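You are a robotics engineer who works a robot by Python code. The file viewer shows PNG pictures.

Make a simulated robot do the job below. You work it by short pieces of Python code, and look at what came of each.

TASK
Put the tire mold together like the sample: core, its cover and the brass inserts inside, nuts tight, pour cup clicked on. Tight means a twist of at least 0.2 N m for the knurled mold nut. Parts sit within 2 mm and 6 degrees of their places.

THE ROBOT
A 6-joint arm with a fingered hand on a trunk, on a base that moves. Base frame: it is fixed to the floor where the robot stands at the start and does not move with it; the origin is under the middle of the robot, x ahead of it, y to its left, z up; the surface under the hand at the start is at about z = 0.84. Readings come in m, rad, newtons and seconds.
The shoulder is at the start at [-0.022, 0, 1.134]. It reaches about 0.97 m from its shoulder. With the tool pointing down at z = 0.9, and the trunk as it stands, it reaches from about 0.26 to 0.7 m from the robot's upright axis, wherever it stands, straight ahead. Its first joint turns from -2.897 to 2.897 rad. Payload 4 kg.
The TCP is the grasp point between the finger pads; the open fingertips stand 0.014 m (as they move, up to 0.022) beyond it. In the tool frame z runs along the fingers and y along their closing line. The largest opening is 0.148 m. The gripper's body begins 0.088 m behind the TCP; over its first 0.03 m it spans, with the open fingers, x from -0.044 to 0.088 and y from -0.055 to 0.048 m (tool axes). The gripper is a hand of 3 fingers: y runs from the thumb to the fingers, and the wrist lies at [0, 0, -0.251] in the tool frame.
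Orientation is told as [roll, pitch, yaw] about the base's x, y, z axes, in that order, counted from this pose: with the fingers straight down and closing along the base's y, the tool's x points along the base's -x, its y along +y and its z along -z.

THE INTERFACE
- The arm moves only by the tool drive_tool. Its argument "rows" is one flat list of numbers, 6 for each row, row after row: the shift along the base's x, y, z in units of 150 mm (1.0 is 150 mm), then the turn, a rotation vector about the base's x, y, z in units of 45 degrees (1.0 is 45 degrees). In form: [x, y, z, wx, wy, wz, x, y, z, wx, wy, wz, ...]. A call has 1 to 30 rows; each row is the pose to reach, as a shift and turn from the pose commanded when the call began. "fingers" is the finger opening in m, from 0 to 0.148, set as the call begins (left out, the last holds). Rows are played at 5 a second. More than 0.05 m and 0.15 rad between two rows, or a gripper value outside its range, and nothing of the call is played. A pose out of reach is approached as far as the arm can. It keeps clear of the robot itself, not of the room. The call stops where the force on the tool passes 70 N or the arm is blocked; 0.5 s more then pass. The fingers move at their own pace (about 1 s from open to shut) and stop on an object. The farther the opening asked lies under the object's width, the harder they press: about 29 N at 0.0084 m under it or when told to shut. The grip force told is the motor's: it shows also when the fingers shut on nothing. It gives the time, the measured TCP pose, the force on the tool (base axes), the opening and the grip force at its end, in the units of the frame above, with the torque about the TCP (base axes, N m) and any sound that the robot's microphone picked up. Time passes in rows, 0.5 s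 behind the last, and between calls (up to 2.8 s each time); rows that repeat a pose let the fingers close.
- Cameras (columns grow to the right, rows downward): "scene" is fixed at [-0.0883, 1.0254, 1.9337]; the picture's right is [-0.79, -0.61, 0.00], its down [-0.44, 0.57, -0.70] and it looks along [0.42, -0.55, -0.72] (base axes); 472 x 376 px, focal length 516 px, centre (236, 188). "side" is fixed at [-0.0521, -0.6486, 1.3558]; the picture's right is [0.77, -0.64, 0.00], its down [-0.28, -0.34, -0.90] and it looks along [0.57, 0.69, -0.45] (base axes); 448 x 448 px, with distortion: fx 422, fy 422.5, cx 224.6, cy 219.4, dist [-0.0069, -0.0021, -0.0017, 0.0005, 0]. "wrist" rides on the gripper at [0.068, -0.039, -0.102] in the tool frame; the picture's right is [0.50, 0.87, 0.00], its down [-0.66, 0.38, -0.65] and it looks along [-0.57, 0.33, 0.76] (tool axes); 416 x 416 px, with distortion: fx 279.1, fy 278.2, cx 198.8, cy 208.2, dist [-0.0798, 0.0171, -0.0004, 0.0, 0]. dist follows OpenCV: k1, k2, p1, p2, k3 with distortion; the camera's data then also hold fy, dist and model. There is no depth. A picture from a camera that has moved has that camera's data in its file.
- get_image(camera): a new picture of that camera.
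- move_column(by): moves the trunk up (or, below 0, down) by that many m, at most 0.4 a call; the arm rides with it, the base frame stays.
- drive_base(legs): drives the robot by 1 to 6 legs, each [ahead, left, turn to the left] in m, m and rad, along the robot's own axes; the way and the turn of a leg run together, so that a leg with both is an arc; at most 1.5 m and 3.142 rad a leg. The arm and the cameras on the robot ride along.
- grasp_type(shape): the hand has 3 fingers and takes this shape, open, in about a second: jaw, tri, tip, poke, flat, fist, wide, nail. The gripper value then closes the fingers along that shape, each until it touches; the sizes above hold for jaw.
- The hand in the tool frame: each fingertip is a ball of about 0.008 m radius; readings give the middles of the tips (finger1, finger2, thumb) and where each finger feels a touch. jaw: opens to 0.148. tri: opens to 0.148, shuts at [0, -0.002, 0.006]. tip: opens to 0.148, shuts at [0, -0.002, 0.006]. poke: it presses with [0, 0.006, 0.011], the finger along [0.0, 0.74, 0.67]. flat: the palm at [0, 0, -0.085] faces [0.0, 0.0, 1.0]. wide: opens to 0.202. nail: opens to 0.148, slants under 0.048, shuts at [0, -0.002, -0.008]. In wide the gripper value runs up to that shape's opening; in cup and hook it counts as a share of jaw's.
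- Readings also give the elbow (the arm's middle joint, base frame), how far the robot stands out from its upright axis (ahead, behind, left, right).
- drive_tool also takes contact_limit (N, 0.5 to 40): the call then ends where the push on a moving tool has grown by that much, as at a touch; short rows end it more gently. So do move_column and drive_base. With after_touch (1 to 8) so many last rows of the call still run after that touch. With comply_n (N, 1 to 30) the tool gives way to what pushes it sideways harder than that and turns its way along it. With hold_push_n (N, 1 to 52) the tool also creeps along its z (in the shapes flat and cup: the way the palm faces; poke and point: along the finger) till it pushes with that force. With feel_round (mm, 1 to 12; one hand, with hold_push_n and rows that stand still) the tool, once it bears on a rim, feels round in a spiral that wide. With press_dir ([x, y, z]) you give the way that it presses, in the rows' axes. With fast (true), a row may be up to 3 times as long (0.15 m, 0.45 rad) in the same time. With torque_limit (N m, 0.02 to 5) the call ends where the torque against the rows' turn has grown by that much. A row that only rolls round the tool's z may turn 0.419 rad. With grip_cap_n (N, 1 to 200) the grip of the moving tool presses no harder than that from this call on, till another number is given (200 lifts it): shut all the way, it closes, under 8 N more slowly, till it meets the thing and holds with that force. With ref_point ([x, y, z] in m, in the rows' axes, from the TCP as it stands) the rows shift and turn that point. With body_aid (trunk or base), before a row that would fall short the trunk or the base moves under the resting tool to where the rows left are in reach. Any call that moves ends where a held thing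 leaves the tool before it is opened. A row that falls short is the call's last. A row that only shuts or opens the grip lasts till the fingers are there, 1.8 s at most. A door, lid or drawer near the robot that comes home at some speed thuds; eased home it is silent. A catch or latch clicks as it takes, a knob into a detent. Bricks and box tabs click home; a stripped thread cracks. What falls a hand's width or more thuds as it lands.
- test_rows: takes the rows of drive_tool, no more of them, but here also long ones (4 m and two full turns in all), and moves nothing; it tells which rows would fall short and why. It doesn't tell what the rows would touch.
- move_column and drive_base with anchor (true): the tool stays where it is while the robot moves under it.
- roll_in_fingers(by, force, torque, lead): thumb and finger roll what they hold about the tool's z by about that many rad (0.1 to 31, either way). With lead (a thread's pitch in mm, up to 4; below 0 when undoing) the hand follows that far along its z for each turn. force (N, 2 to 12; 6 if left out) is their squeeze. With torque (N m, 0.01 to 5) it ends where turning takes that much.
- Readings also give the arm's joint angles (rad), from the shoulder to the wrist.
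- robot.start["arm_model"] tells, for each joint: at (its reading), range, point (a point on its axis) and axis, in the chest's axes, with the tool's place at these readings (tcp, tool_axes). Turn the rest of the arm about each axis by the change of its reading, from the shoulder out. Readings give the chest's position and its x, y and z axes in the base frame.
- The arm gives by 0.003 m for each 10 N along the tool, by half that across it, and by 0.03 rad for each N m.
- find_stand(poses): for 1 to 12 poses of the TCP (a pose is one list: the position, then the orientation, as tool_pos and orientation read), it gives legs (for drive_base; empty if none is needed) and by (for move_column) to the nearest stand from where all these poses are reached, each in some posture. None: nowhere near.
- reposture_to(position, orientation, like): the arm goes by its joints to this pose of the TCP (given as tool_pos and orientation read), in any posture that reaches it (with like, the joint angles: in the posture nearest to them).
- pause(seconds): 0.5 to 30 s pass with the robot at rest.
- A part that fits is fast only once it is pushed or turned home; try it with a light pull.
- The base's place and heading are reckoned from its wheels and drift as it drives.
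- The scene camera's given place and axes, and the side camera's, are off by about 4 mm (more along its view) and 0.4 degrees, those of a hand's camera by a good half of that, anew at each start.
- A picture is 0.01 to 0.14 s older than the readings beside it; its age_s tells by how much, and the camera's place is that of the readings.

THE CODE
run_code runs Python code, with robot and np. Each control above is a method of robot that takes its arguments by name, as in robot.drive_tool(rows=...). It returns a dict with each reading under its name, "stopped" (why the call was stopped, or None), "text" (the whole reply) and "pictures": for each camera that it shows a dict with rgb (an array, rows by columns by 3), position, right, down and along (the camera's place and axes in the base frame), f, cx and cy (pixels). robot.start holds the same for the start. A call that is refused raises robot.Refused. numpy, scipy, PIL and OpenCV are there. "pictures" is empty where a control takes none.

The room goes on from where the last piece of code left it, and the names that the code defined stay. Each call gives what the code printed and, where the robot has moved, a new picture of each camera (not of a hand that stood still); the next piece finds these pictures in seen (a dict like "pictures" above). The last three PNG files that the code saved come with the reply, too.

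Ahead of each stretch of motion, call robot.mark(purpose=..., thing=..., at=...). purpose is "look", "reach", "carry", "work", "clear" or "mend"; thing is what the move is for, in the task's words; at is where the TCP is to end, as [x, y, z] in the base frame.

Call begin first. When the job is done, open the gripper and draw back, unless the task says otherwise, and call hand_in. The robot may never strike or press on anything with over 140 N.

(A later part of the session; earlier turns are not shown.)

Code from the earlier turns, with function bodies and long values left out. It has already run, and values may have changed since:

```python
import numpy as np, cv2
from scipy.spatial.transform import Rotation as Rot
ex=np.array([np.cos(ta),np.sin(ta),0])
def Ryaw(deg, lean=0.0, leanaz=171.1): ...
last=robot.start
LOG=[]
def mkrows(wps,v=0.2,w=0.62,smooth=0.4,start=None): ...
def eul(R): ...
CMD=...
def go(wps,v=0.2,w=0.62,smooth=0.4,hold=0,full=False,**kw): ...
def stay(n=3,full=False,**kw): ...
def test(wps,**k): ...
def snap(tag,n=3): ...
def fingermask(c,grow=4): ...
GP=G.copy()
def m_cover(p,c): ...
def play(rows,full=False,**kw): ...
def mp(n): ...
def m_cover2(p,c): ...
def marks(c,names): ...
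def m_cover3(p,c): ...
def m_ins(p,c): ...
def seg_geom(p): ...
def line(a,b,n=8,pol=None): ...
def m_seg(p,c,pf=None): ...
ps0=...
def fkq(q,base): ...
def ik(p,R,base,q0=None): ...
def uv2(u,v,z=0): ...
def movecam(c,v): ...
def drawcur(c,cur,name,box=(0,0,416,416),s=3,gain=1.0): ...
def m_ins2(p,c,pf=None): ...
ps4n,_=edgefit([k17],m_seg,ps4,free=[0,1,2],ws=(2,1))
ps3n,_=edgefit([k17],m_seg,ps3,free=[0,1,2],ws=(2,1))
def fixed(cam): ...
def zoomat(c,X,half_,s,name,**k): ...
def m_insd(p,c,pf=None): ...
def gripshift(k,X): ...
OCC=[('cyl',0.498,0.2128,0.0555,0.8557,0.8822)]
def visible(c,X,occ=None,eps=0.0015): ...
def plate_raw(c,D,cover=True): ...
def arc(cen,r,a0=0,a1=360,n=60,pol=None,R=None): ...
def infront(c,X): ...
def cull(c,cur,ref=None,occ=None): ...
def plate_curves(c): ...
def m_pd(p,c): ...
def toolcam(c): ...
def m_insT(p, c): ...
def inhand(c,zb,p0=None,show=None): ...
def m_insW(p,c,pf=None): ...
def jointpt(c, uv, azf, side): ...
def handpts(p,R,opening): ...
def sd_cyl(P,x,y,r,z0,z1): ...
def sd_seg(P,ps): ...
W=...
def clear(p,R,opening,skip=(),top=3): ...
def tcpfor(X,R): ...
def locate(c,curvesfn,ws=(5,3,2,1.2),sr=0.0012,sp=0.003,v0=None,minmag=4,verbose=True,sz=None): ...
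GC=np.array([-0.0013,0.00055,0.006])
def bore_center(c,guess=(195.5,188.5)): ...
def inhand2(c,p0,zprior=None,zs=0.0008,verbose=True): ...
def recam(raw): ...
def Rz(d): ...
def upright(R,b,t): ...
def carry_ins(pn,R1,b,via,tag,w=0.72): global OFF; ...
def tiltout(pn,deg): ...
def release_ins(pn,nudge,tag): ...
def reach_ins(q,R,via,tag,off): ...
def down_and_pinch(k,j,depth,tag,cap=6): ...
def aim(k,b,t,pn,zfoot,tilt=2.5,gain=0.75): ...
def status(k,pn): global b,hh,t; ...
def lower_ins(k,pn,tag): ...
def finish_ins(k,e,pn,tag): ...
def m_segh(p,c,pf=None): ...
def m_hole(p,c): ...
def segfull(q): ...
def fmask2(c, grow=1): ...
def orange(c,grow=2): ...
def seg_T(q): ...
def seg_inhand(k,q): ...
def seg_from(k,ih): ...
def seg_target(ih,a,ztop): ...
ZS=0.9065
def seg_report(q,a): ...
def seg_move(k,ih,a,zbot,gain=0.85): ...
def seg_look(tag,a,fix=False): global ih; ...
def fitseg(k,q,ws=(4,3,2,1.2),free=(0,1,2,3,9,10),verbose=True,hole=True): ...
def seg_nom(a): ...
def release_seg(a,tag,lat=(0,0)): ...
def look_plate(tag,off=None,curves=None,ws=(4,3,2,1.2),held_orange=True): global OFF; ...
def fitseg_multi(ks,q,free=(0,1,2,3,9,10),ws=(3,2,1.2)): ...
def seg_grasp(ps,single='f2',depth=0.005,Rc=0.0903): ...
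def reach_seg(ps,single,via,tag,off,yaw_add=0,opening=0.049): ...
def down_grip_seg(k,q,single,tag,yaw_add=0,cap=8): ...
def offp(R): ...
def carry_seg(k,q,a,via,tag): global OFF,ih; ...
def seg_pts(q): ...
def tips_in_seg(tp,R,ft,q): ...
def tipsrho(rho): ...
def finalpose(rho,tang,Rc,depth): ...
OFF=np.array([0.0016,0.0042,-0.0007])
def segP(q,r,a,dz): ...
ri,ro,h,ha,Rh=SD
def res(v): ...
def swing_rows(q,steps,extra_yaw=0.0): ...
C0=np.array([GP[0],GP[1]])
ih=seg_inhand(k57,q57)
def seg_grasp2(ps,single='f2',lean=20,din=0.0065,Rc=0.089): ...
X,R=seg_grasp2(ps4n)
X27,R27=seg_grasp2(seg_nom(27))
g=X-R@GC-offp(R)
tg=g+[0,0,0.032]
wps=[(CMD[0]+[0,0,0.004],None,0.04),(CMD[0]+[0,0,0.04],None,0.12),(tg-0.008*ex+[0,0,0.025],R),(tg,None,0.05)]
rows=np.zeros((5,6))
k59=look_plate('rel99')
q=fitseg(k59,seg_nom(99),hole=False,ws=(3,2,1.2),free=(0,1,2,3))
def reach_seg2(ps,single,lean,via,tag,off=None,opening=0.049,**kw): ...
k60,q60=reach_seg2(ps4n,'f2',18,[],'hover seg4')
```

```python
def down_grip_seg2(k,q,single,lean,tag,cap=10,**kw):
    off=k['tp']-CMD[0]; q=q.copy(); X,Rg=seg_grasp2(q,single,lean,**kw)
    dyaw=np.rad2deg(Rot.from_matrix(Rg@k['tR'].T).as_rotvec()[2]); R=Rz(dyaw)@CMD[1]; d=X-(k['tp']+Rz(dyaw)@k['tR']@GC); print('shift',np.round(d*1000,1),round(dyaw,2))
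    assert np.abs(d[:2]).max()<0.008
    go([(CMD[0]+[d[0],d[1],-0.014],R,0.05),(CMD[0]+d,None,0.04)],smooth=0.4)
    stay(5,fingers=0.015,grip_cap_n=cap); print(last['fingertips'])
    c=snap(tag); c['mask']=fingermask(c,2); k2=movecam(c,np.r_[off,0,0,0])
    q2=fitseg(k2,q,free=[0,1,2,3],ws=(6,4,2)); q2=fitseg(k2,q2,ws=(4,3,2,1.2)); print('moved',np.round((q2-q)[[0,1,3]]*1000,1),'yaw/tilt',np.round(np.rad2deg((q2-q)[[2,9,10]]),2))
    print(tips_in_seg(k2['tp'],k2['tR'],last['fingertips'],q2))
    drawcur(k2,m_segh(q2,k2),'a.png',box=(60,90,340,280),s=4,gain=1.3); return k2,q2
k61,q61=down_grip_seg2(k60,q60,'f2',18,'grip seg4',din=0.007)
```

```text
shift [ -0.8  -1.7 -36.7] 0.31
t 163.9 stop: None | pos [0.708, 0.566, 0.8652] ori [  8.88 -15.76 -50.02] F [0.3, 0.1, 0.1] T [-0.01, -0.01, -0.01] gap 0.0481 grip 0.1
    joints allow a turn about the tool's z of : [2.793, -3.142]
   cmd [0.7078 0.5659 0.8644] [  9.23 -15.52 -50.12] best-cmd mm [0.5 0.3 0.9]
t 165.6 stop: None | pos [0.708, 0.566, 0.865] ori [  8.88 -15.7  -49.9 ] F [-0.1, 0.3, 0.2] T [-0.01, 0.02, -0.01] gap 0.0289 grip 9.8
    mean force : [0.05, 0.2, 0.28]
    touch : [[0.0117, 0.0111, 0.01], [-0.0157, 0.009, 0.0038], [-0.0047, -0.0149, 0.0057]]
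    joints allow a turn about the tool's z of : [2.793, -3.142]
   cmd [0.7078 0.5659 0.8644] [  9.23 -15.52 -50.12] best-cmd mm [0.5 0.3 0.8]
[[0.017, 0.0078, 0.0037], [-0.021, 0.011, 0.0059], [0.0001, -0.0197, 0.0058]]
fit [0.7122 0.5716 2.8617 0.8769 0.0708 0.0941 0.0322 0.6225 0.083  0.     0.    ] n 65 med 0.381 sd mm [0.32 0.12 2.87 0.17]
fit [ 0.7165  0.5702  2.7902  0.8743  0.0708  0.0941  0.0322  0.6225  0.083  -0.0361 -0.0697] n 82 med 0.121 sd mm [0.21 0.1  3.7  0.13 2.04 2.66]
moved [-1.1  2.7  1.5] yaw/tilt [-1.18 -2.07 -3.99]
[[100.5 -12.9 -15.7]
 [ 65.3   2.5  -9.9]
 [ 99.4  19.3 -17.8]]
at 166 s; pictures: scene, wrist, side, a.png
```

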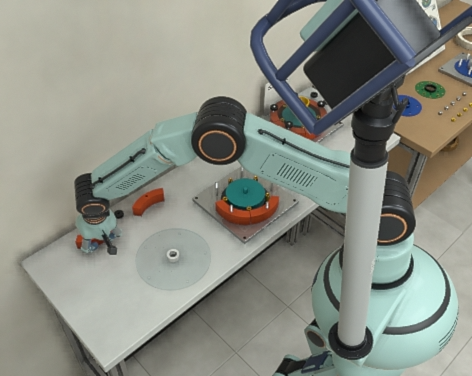

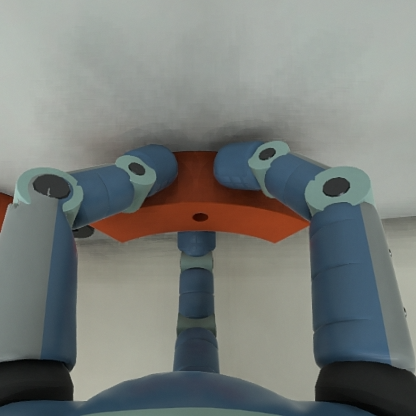

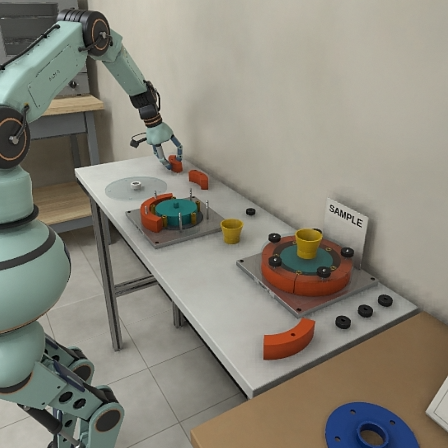

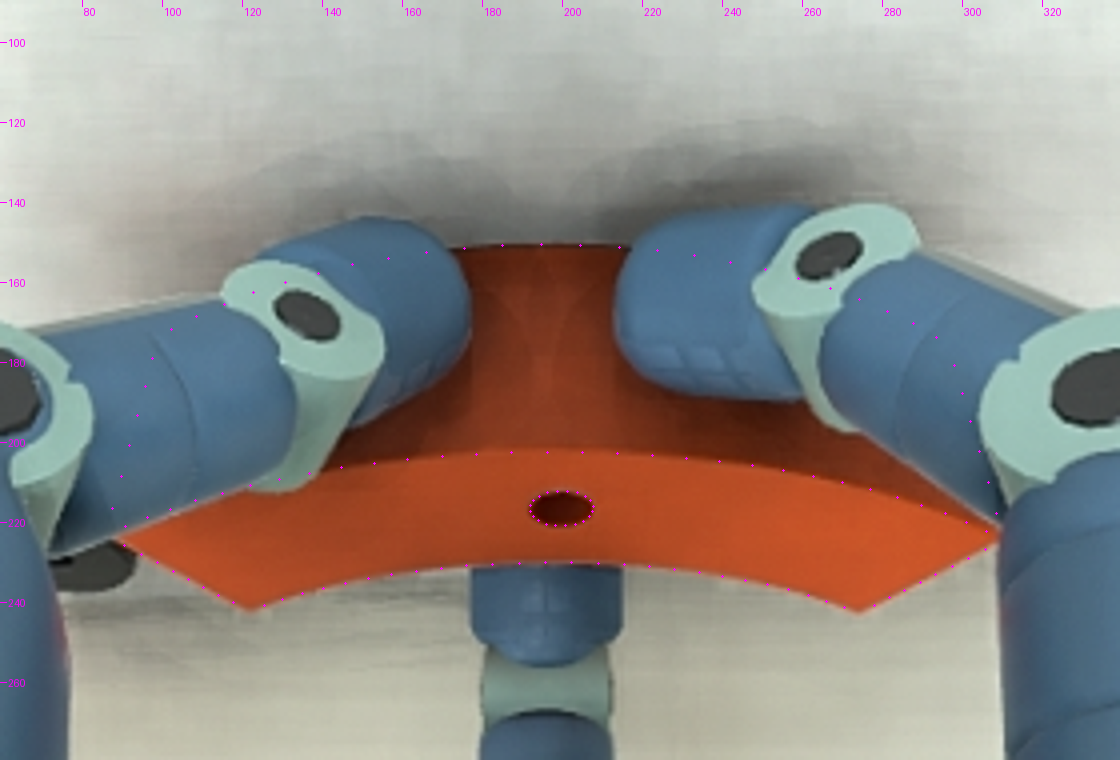

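```python
def carry_seg2(k,q,a,via,tag,zh=0.009,dry=False):
    global ih,OFF
    ih=seg_inhand(k,q); tp,Rt=seg_target(ih,a,ZS+zh+0.0322); Rc=Rz(-0.25)@Rt; tg=tp-offp(Rt)
    wps=via(Rc,tg)+[(tg+[0,0,0.014],Rc),(tg,None,0.03)]
    print(eul(Rc),tg,len(mkrows(wps,0.2,0.72,0.6,start=tuple(CMD))),test(wps,smooth=0.6,w=0.72))
    if dry: return wps
    robot.mark(purpose='carry',thing='mold segment',at=list(tg+[0,0,-0.06]))
    go(wps,smooth=0.6,w=0.72); print(last['fingertips'])
    OFF=offp(Rt); k=look_plate(tag,ws=(6,4,2,1.2)); q=fitseg(k,seg_from(k,ih),ws=(5,3,2,1.2)); ih=seg_inhand(k,q); seg_report(q,a); print(tips_in_seg(k['tp'],k['tR'],last['fingertips'],q))
    drawcur(k,plate_curves(k)+m_segh(q,k),'a.png'); return k,q
W.pop('seg4')
def slerpR(A,B,t): return Rot.from_rotvec(Rot.from_matrix(B@A.T).as_rotvec()*t).as_matrix()@A
via=lambda Rc,tg:[(CMD[0]+[0,0,0.02],None,0.06),(CMD[0]+[-0.03,-0.03,0.085],slerpR(CMD[1],Rc,0.15))]
k62,q62=carry_seg2(k61,q61,27,via,'hover 27')
```

```text
[  7.1576 -11.5143 177.429 ] [0.5738 0.2515 0.9384] 24 every row is in reach

t 170.7 stop: None | pos [0.5733, 0.2505, 0.9362] ori [  7.22 -11.63 177.56] F [0.2, 0.2, -0.5] T [0.0, -0.01, 0.0] gap 0.0285 grip 9.8
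    touch : [[0.0103, 0.0129, 0.0065], [-0.0167, 0.0092, 0.0041], [-0.004, -0.0146, 0.0062]]
    joints allow a turn about the tool's z of : [1.222, -4.712]
   cmd [0.5738 0.2515 0.9384] [  7.16 -11.51 177.43] best-cmd mm [-0.4 -0.6 -1.6]
[[0.0152, 0.0102, 0.0051], [-0.0209, 0.0115, 0.0047], [-0.0002, -0.0184, 0.0047]]
locate [-0.78 -0.72 -1.93 -0.03 -0.08  1.12] n 91
   tool in map [0.5763 0.2556 0.9358] [  7.22 -11.51 177.82] OFF [ 2.5  4.  -2.6]
fit [0.5706 0.2496 0.425  0.946  0.0708 0.0941 0.0322 0.6225 0.083  0.0209 0.0529] n 82 med 0.126 sd mm [0.26 0.15 3.7  0.2  2.55 3.41]
   top hole-stud [-0.28 -1.2 ] bottom hole-stud [-1.99 -0.53] bottom z 0.9138 tilt [1.19 3.03] yaw err -2.66
[[ 98.7 -13.5 -15.5]
 [ 65.4   1.4  -9.6]
 [ 98.3  18.9 -16.9]]
at 171 s; pictures: scene, wrist, side, a.png
```

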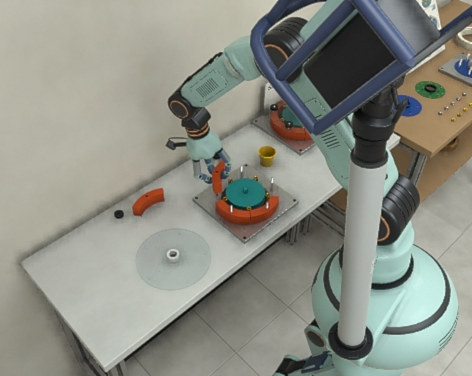

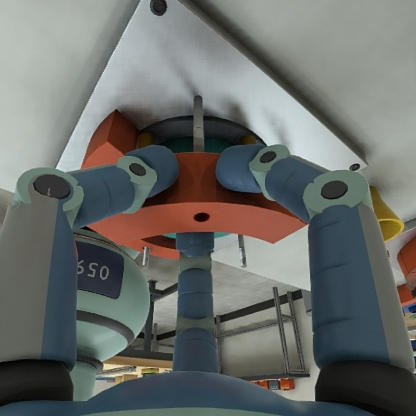

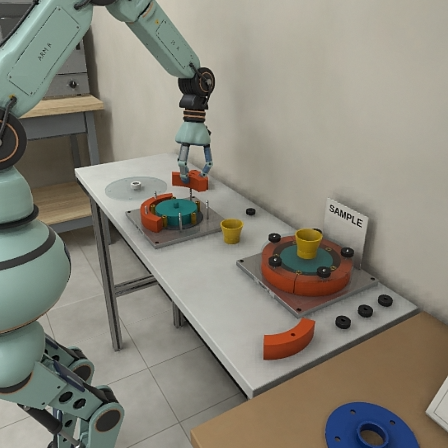

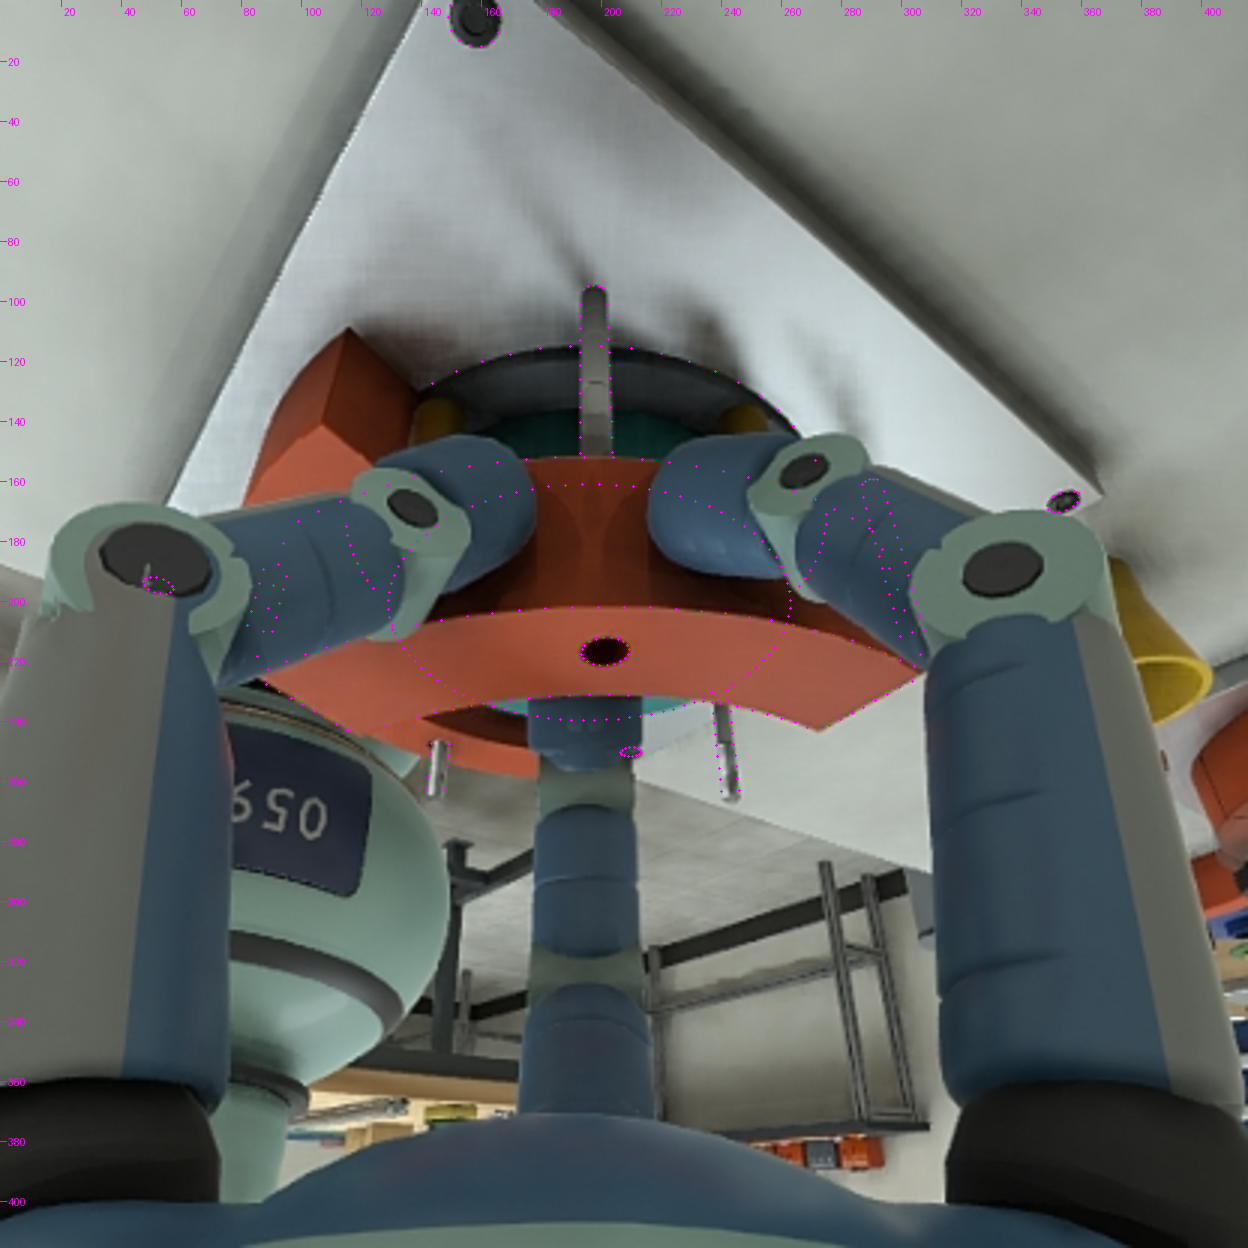

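```python
cs=fixed('side'); cc=fixed('scene')
drawcur(k62,m_segh(q62,k62),'a.png',box=(70,130,330,270),s=6,gain=1.3)
drawcur(cs,m_segh(q62,cs),'b.png',box=(140,150,240,250),s=10,gain=1.1)
drawcur(cc,m_segh(q62,cc),'c.png',box=(185,140,285,230),s=10,gain=1.3)
```

```text
at 171 s; pictures: a.png, b.png, c.png
```

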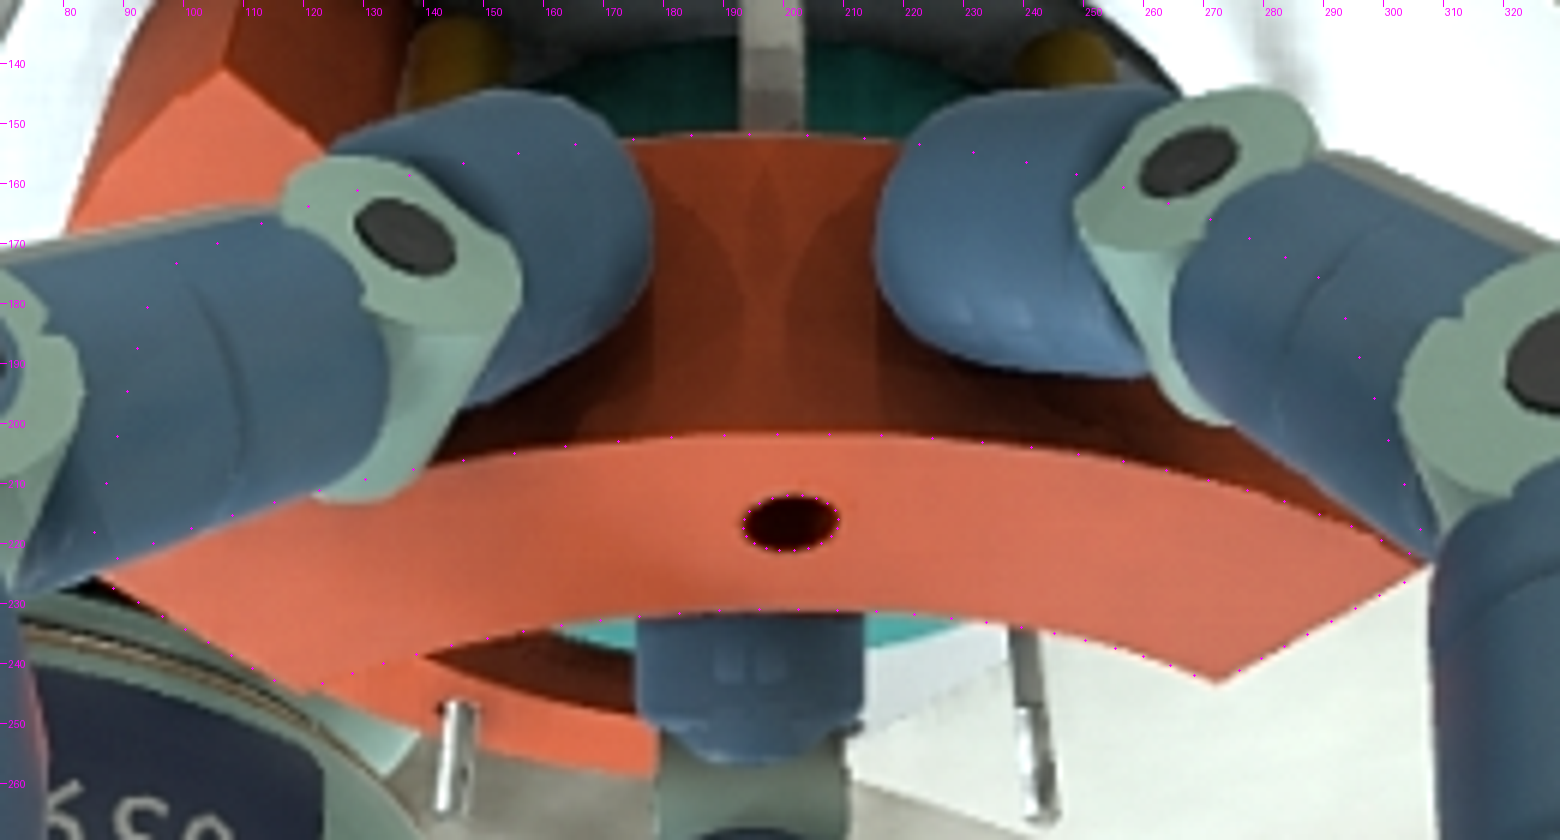

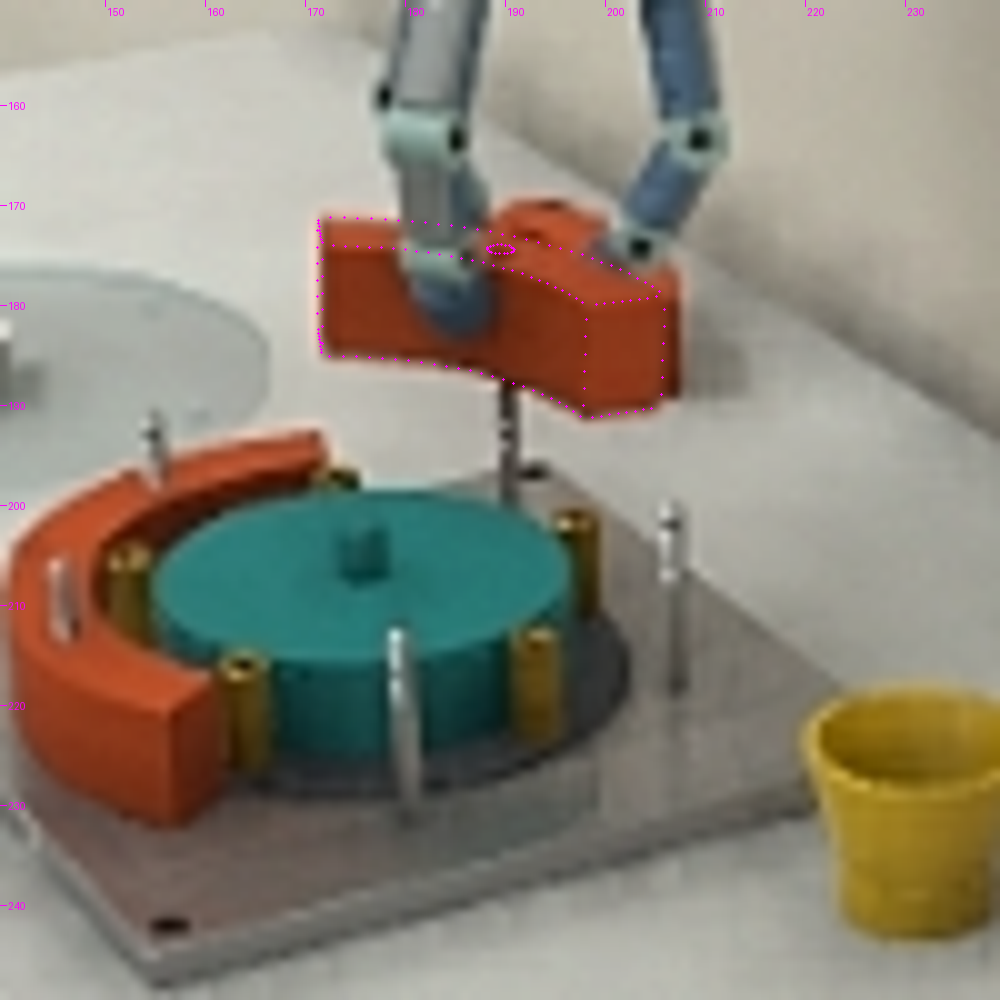

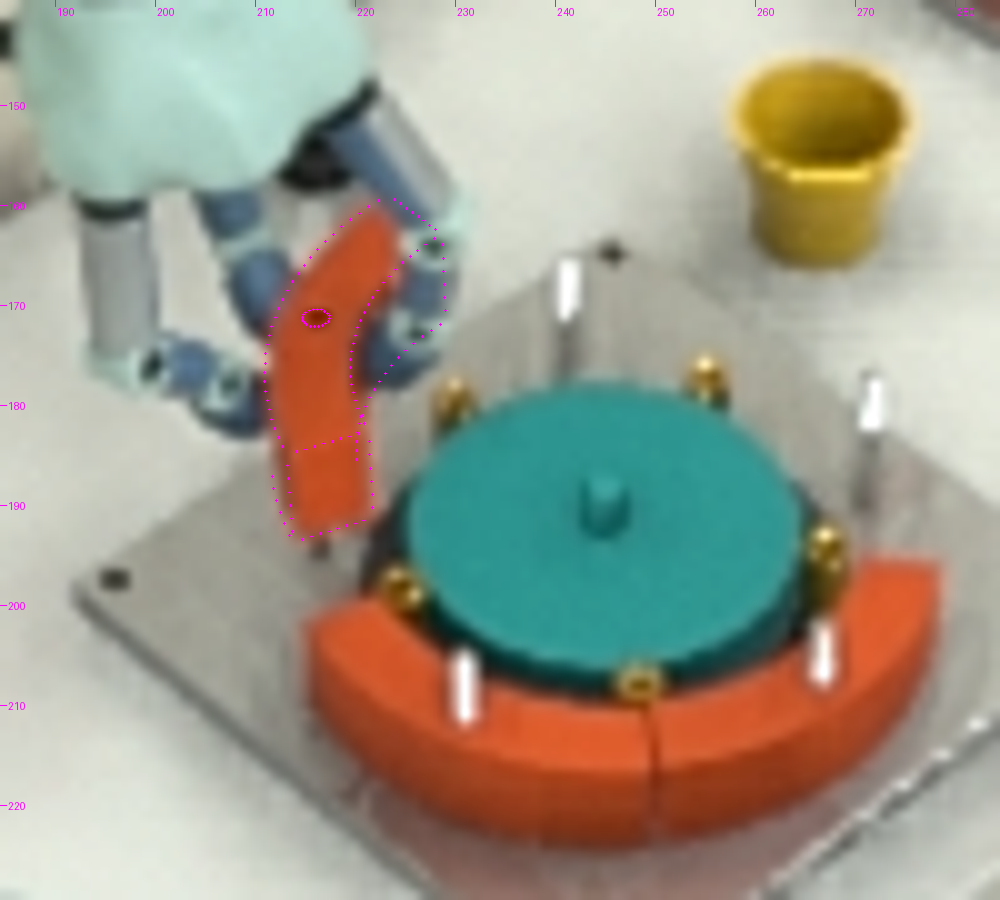

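```python
ih=seg_inhand(k62,q62); p,R=seg_move(k62,ih,27,ZS+0.002,gain=0.9)
go([(p,R,0.02)],smooth=0.4,w=0.2)
k63,q63=seg_look('align 27',27); print(tips_in_seg(k63['tp'],k63['tR'],last['fingertips'],q63))
drawcur(k63,plate_curves(k63)+m_segh(q63,k63),'a.png')
```

```text
t 172.0 stop: None | pos [0.5742, 0.2522, 0.9328] ori [   8.19   -8.42 -179.79] F [0.4, -0.3, -0.2] T [0.01, 0.02, -0.02] gap 0.0285 grip 10.2
    touch : [[0.0091, 0.0123, 0.0069], [-0.0168, 0.0087, 0.0034], [-0.0039, -0.015, 0.0056]]
    joints allow a turn about the tool's z of : [1.222, -4.712]
   cmd [0.5742 0.2527 0.9333] [  8.23  -8.43 179.91] best-cmd mm [ 0.4 -0.6 -0.1]
locate [ 0.97  0.4   1.3  -0.2  -0.14 -1.73] n 88
   tool in map [0.5777 0.2572 0.932 ] [   8.17   -8.43 -179.78] OFF [ 3.5  4.4 -1.3]
fit [0.572  0.2514 0.4685 0.9423 0.0708 0.0941 0.0322 0.6225 0.083  0.0043 0.0025] n 79 med 0.106 sd mm [0.17 0.12 3.39 0.16 2.34 2.28]
   top hole-stud [1.08 0.56] bottom hole-stud [1.  0.7] bottom z 0.9101 tilt [0.25 0.15] yaw err -0.17
[[ 98.4 -13.6 -15.7]
 [ 65.    1.3  -9.9]
 [ 97.9  18.8 -17.3]]
at 172 s; pictures: scene, wrist, side, a.png
```

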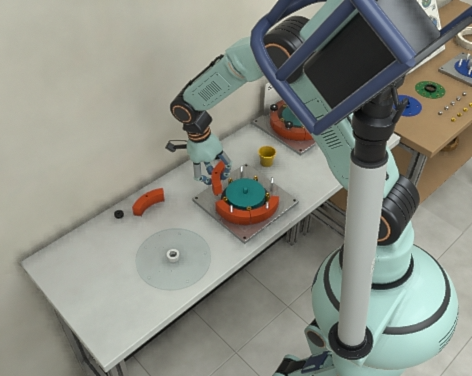

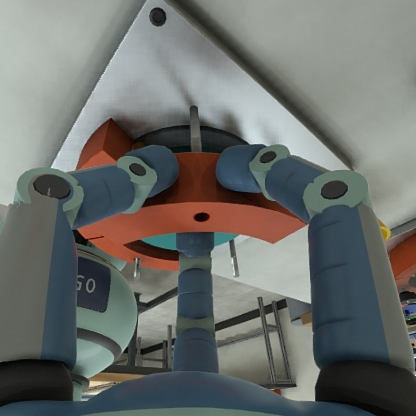

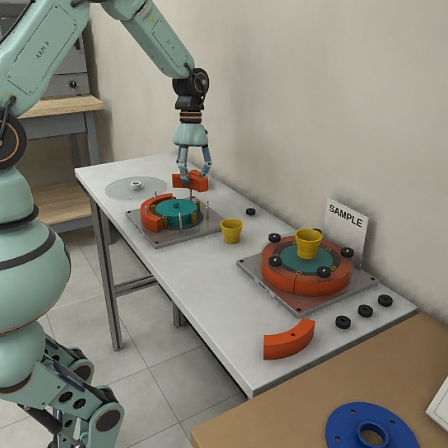

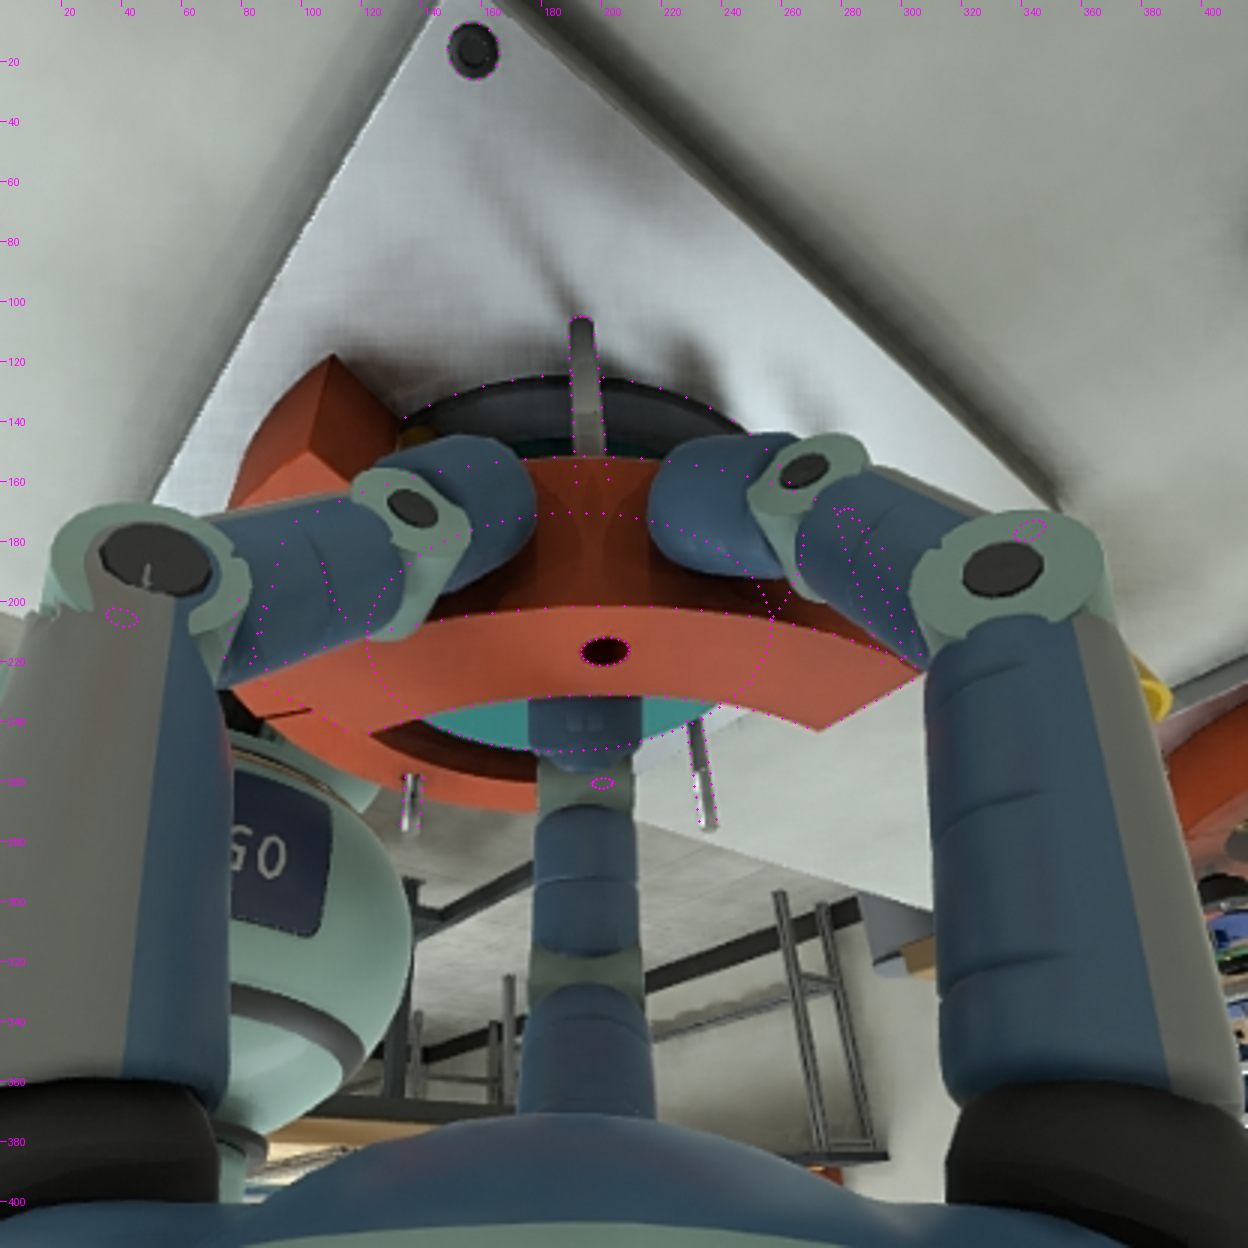

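```python
def seg_descend(k,q,a,bias=(0.0004,0.0),extra=0.0,lim=4,rho=None):
    # bias: radial, tangential
    o,R=seg_geom(q); bt=np.array([q[0],q[1],q[3]])-R[:,2]*0.0322; s=mp('st%d'%a); an=np.deg2rad(a)
    b=bias[0]*np.array([np.cos(an),np.sin(an)])+bias[1]*np.array([-np.sin(an),np.cos(an)])
    lat=(s[:2]+b-bt[:2])*0.85; full=bt[2]-GP[8]
    f=np.array(last['fingertips']); rho=rho or np.hypot(f[:,0],f[:,1]).max()
    D=full
    while D>0.02:
        cl=clear(k['tp']+np.r_[lat,-D]+k['tR']@(GC*[1,1,0]),k['tR'],2*(rho-0.008),top=9); c=[x for x in cl if x[1]=='core'][0]
        if c[0]>-0.5: break
        D-=0.0005
    print('lat',np.round(lat*1000,2),'full',round(full,4),'D',round(D,4),cl[:3]); D+=extra
    zs=np.r_[0.0005,0.002,np.arange(0.005,D-0.003,0.005),D-0.0015,D]
    rows=np.array([[lat[0]/0.15,lat[1]/0.15,-z/0.15,0,0,0] for z in zs]); 
    play(rows,contact_limit=lim); print(last['fingertips'])
    k,q=seg_look('down %d'%a,a); print(tips_in_seg(k['tp'],k['tR'],last['fingertips'],q))
    drawcur(k,plate_curves(k)+m_segh(q,k),'a.png'); return k,q
k64,q64=seg_descend(k63,q63,27,bias=(0.0004,0.0003))
```

```text
lat [-0.66 -0.22] full 0.0573 D 0.0478 [(-0.4, 'core', 'f2'), (6.7, 'st27', 'f2'), (22.3, 'in63', 'f2')]
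t 174.2 stop: stopped in row 9: the force on the tool changed by as much as was asked; the commanded pose now lies on the row's line, as far along as the tool got | pos [0.5733, 0.2522, 0.9089] ori [   8.19   -8.54 -179.79] F [0.8, 0.8, 0.7] T [0.02, -0.03, 0.01] gap 0.0293 grip 9.7
    touch : [[0.0106, 0.0126, 0.0062], [-0.016, 0.0083, 0.004], [-0.0039, -0.015, 0.0058]]
    joints allow a turn about the tool's z of : [1.222, -4.712]
    stopped in row 9 : the force on the tool changed by as much as was asked; the commanded pose now lies on the row's line, as far along as the tool got
   cmd [0.5735 0.2525 0.9083] [  8.23  -8.43 179.91] best-cmd mm [ 0.6 -0.5  0.8]
[[0.0155, 0.0102, 0.0042], [-0.0209, 0.0115, 0.0047], [-0.0002, -0.0184, 0.0047]]
locate [-0.1  -0.91  0.59 -0.25 -0.2  -0.01] n 86
   tool in map [0.5769 0.2561 0.9076] [   8.19   -8.45 -179.67] OFF [ 3.4  3.5 -0.7]
fit [ 0.5711  0.2502  0.4943  0.9177  0.0708  0.0941  0.0322  0.6225  0.083  -0.0231  0.0302] n 78 med 0.097 sd mm [0.14 0.1  2.79 0.13 1.93 2.28]
   top hole-stud [ 0.21 -0.66] bottom hole-stud [-0.77 -1.4 ] bottom z 0.8856 tilt [-1.32  1.73] yaw err 1.31
[[ 99.2 -13.8 -14.3]
 [ 65.6   1.9 -10.4]
 [ 99.   18.7 -16.4]]
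at 174 s; pictures: scene, wrist, side, a.png
```

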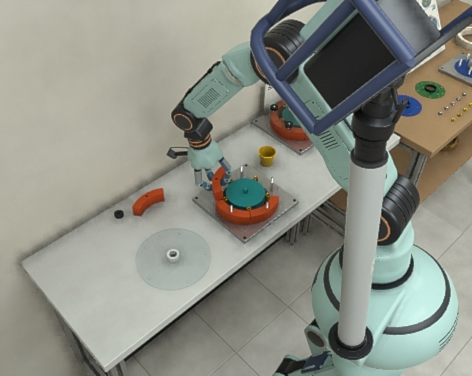

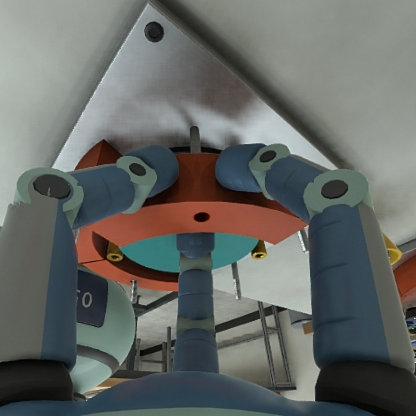

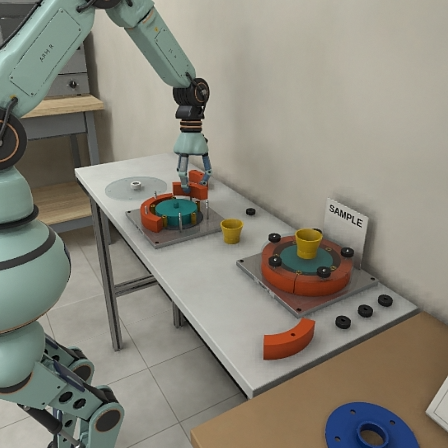

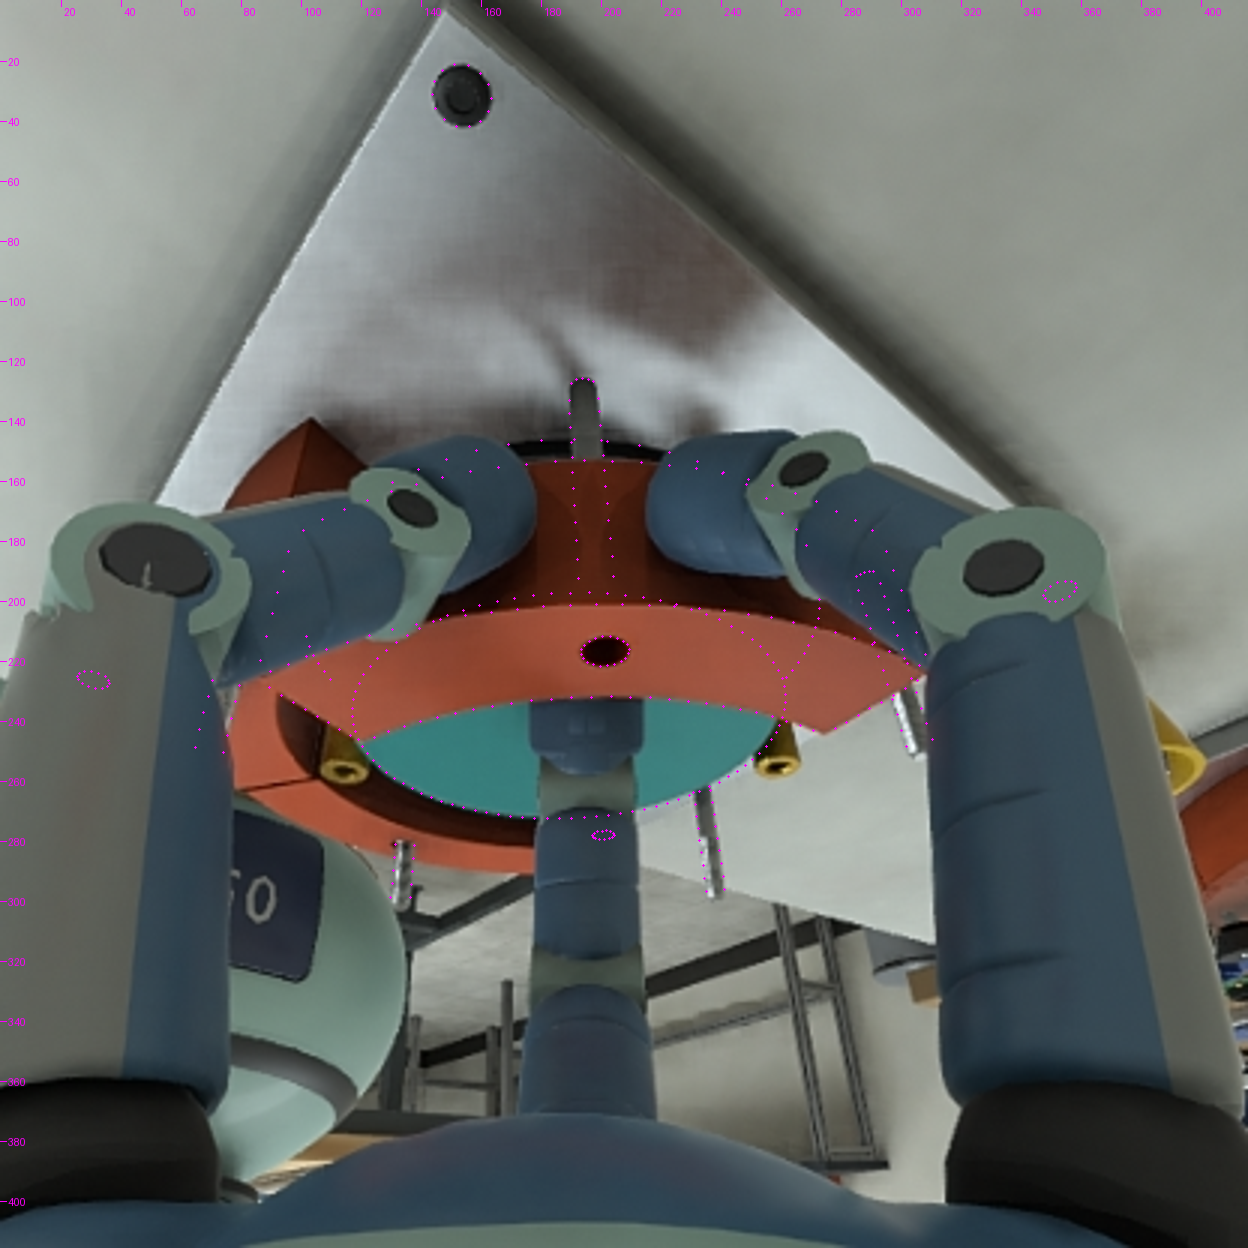

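```python
def corners(q):
    out=[]
    for a in (ha,-ha):
        for r in (ri,ro):
            P=segP(q,r,a,-h); d=P[:2]-C0; out.append((round(np.linalg.norm(d)*1000,2),round(np.rad2deg(np.arctan2(d[1],d[0])),2),round(P[2],4)))
    print('   corners',np.array(out).tolist())
corners(q63); corners(q64)
def seg_descend2(k,q,a,bias=(0.0013,0.0),extra=0.0,lim=4,yaw=0.0,up=0.0004):
    ih_=seg_inhand(k,q); o,R=seg_geom(q); bt=np.array([q[0],q[1],q[3]])-R[:,2]*0.0322; an=np.deg2rad(a); s=mp('st%d'%a)
    b=bias[0]*np.array([np.cos(an),np.sin(an),0])+bias[1]*np.array([-np.sin(an),np.cos(an),0])
    Rt=Rz(a+yaw+np.rad2deg(GP[2]))@ih_[1].T; tp=np.array([s[0],s[1],bt[2]+0.0322])+b-Rt@ih_[0]
    d=tp-k['tp']; w=Rot.from_matrix(Rt@k['tR'].T).as_rotvec(); full=bt[2]-GP[8]
    f=np.array(last['fingertips']); rho=np.hypot(f[:,0],f[:,1]).max(); D=full
    while D>0.01:
        cl=clear(tp-[0,0,D]+Rt@(GC*[1,1,0]),Rt,2*(rho-0.008),top=9); c=[x for x in cl if x[1]=='core'][0]
        if c[0]>-0.5: break
        D-=0.0005
    print('d',np.round(d*1000,2),np.round(np.rad2deg(w),2),'full',round(full,4),'D',round(D,4),cl[:3]); D+=extra
    zs=np.r_[-up,0.0,0.002,np.arange(0.005,D-0.003,0.005),D-0.0015,D]
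    rows=np.array([np.r_[(d*(0.7 if i==0 else 1)-[0,0,z])/0.15,w*(0.7 if i==0 else 1)/(np.pi/4)] for i,z in enumerate(zs)])
    play(rows,contact_limit=lim); print(last['fingertips'])
    k,q=seg_look('down %d'%a,a); print(tips_in_seg(k['tp'],k['tR'],last['fingertips'],q)); corners(q)
    drawcur(k,plate_curves(k)+m_segh(q,k),'a.png'); return k,q
k65,q65=seg_descend2(k64,q64,27,bias=(0.0013,0.0002),lim=5)
```

```text
corners [[71.97, 62.25, 0.9103], [95.27, 62.31, 0.9103], [71.49, -8.02, 0.9099], [94.79, -8.22, 0.9098]]
   corners [[68.05, 62.79, 0.8863], [91.33, 63.1, 0.8855], [71.33, -9.81, 0.8868], [94.61, -9.21, 0.8861]]
d [1.3  1.52 0.34] [ 1.3  -1.75 -1.31] full 0.0328 D 0.0238 [(-0.3, 'core', 'f2'), (5.4, 'st27', 'f2'), (21.7, 'in63', 'f2')]
t 176.3 stop: None | pos [0.5734, 0.2528, 0.8855] ori [  6.59  -6.53 178.93] F [-0.8, 0.0, -0.4] T [0.0, -0.01, -0.01] gap 0.0292 grip 10.3
    touch : [[0.0099, 0.0126, 0.0057], [-0.017, 0.0088, 0.0033], [-0.0037, -0.014, 0.0051]]
    joints allow a turn about the tool's z of : [1.222, -4.712]
   cmd [0.5748 0.254  0.8849] [  6.89  -6.7  178.77] best-cmd mm [-0.8 -0.7  0.9]
[[0.0155, 0.0102, 0.0042], [-0.021, 0.0126, 0.0047], [-0.0002, -0.0184, 0.0047]]
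locate [-2.1  -1.16 -0.27 -0.4  -0.2  -0.93] n 85
   tool in map [0.5761 0.2564 0.8839] [  6.7   -6.6  179.07] OFF [ 1.3  2.4 -1. ]
fit [0.5698 0.25   0.4505 0.8937 0.0708 0.0941 0.0322 0.6225 0.083  0.0029 0.0027] n 68 med 0.192 sd mm [0.14 0.13 4.73 0.13 2.86 2.46]
   top hole-stud [-1.06 -0.89] bottom hole-stud [-1.15 -0.8 ] bottom z 0.8615 tilt [0.17 0.16] yaw err -1.2
[[ 99.6 -13.1 -14.3]
 [ 65.3   1.  -10.4]
 [ 99.1  19.4 -16.5]]
   corners [[70.52, 63.18, 0.8617], [93.81, 62.76, 0.8617], [68.72, -9.54, 0.8614], [92.02, -9.62, 0.8613]]
at 176 s; pictures: scene, wrist, side, a.png
```

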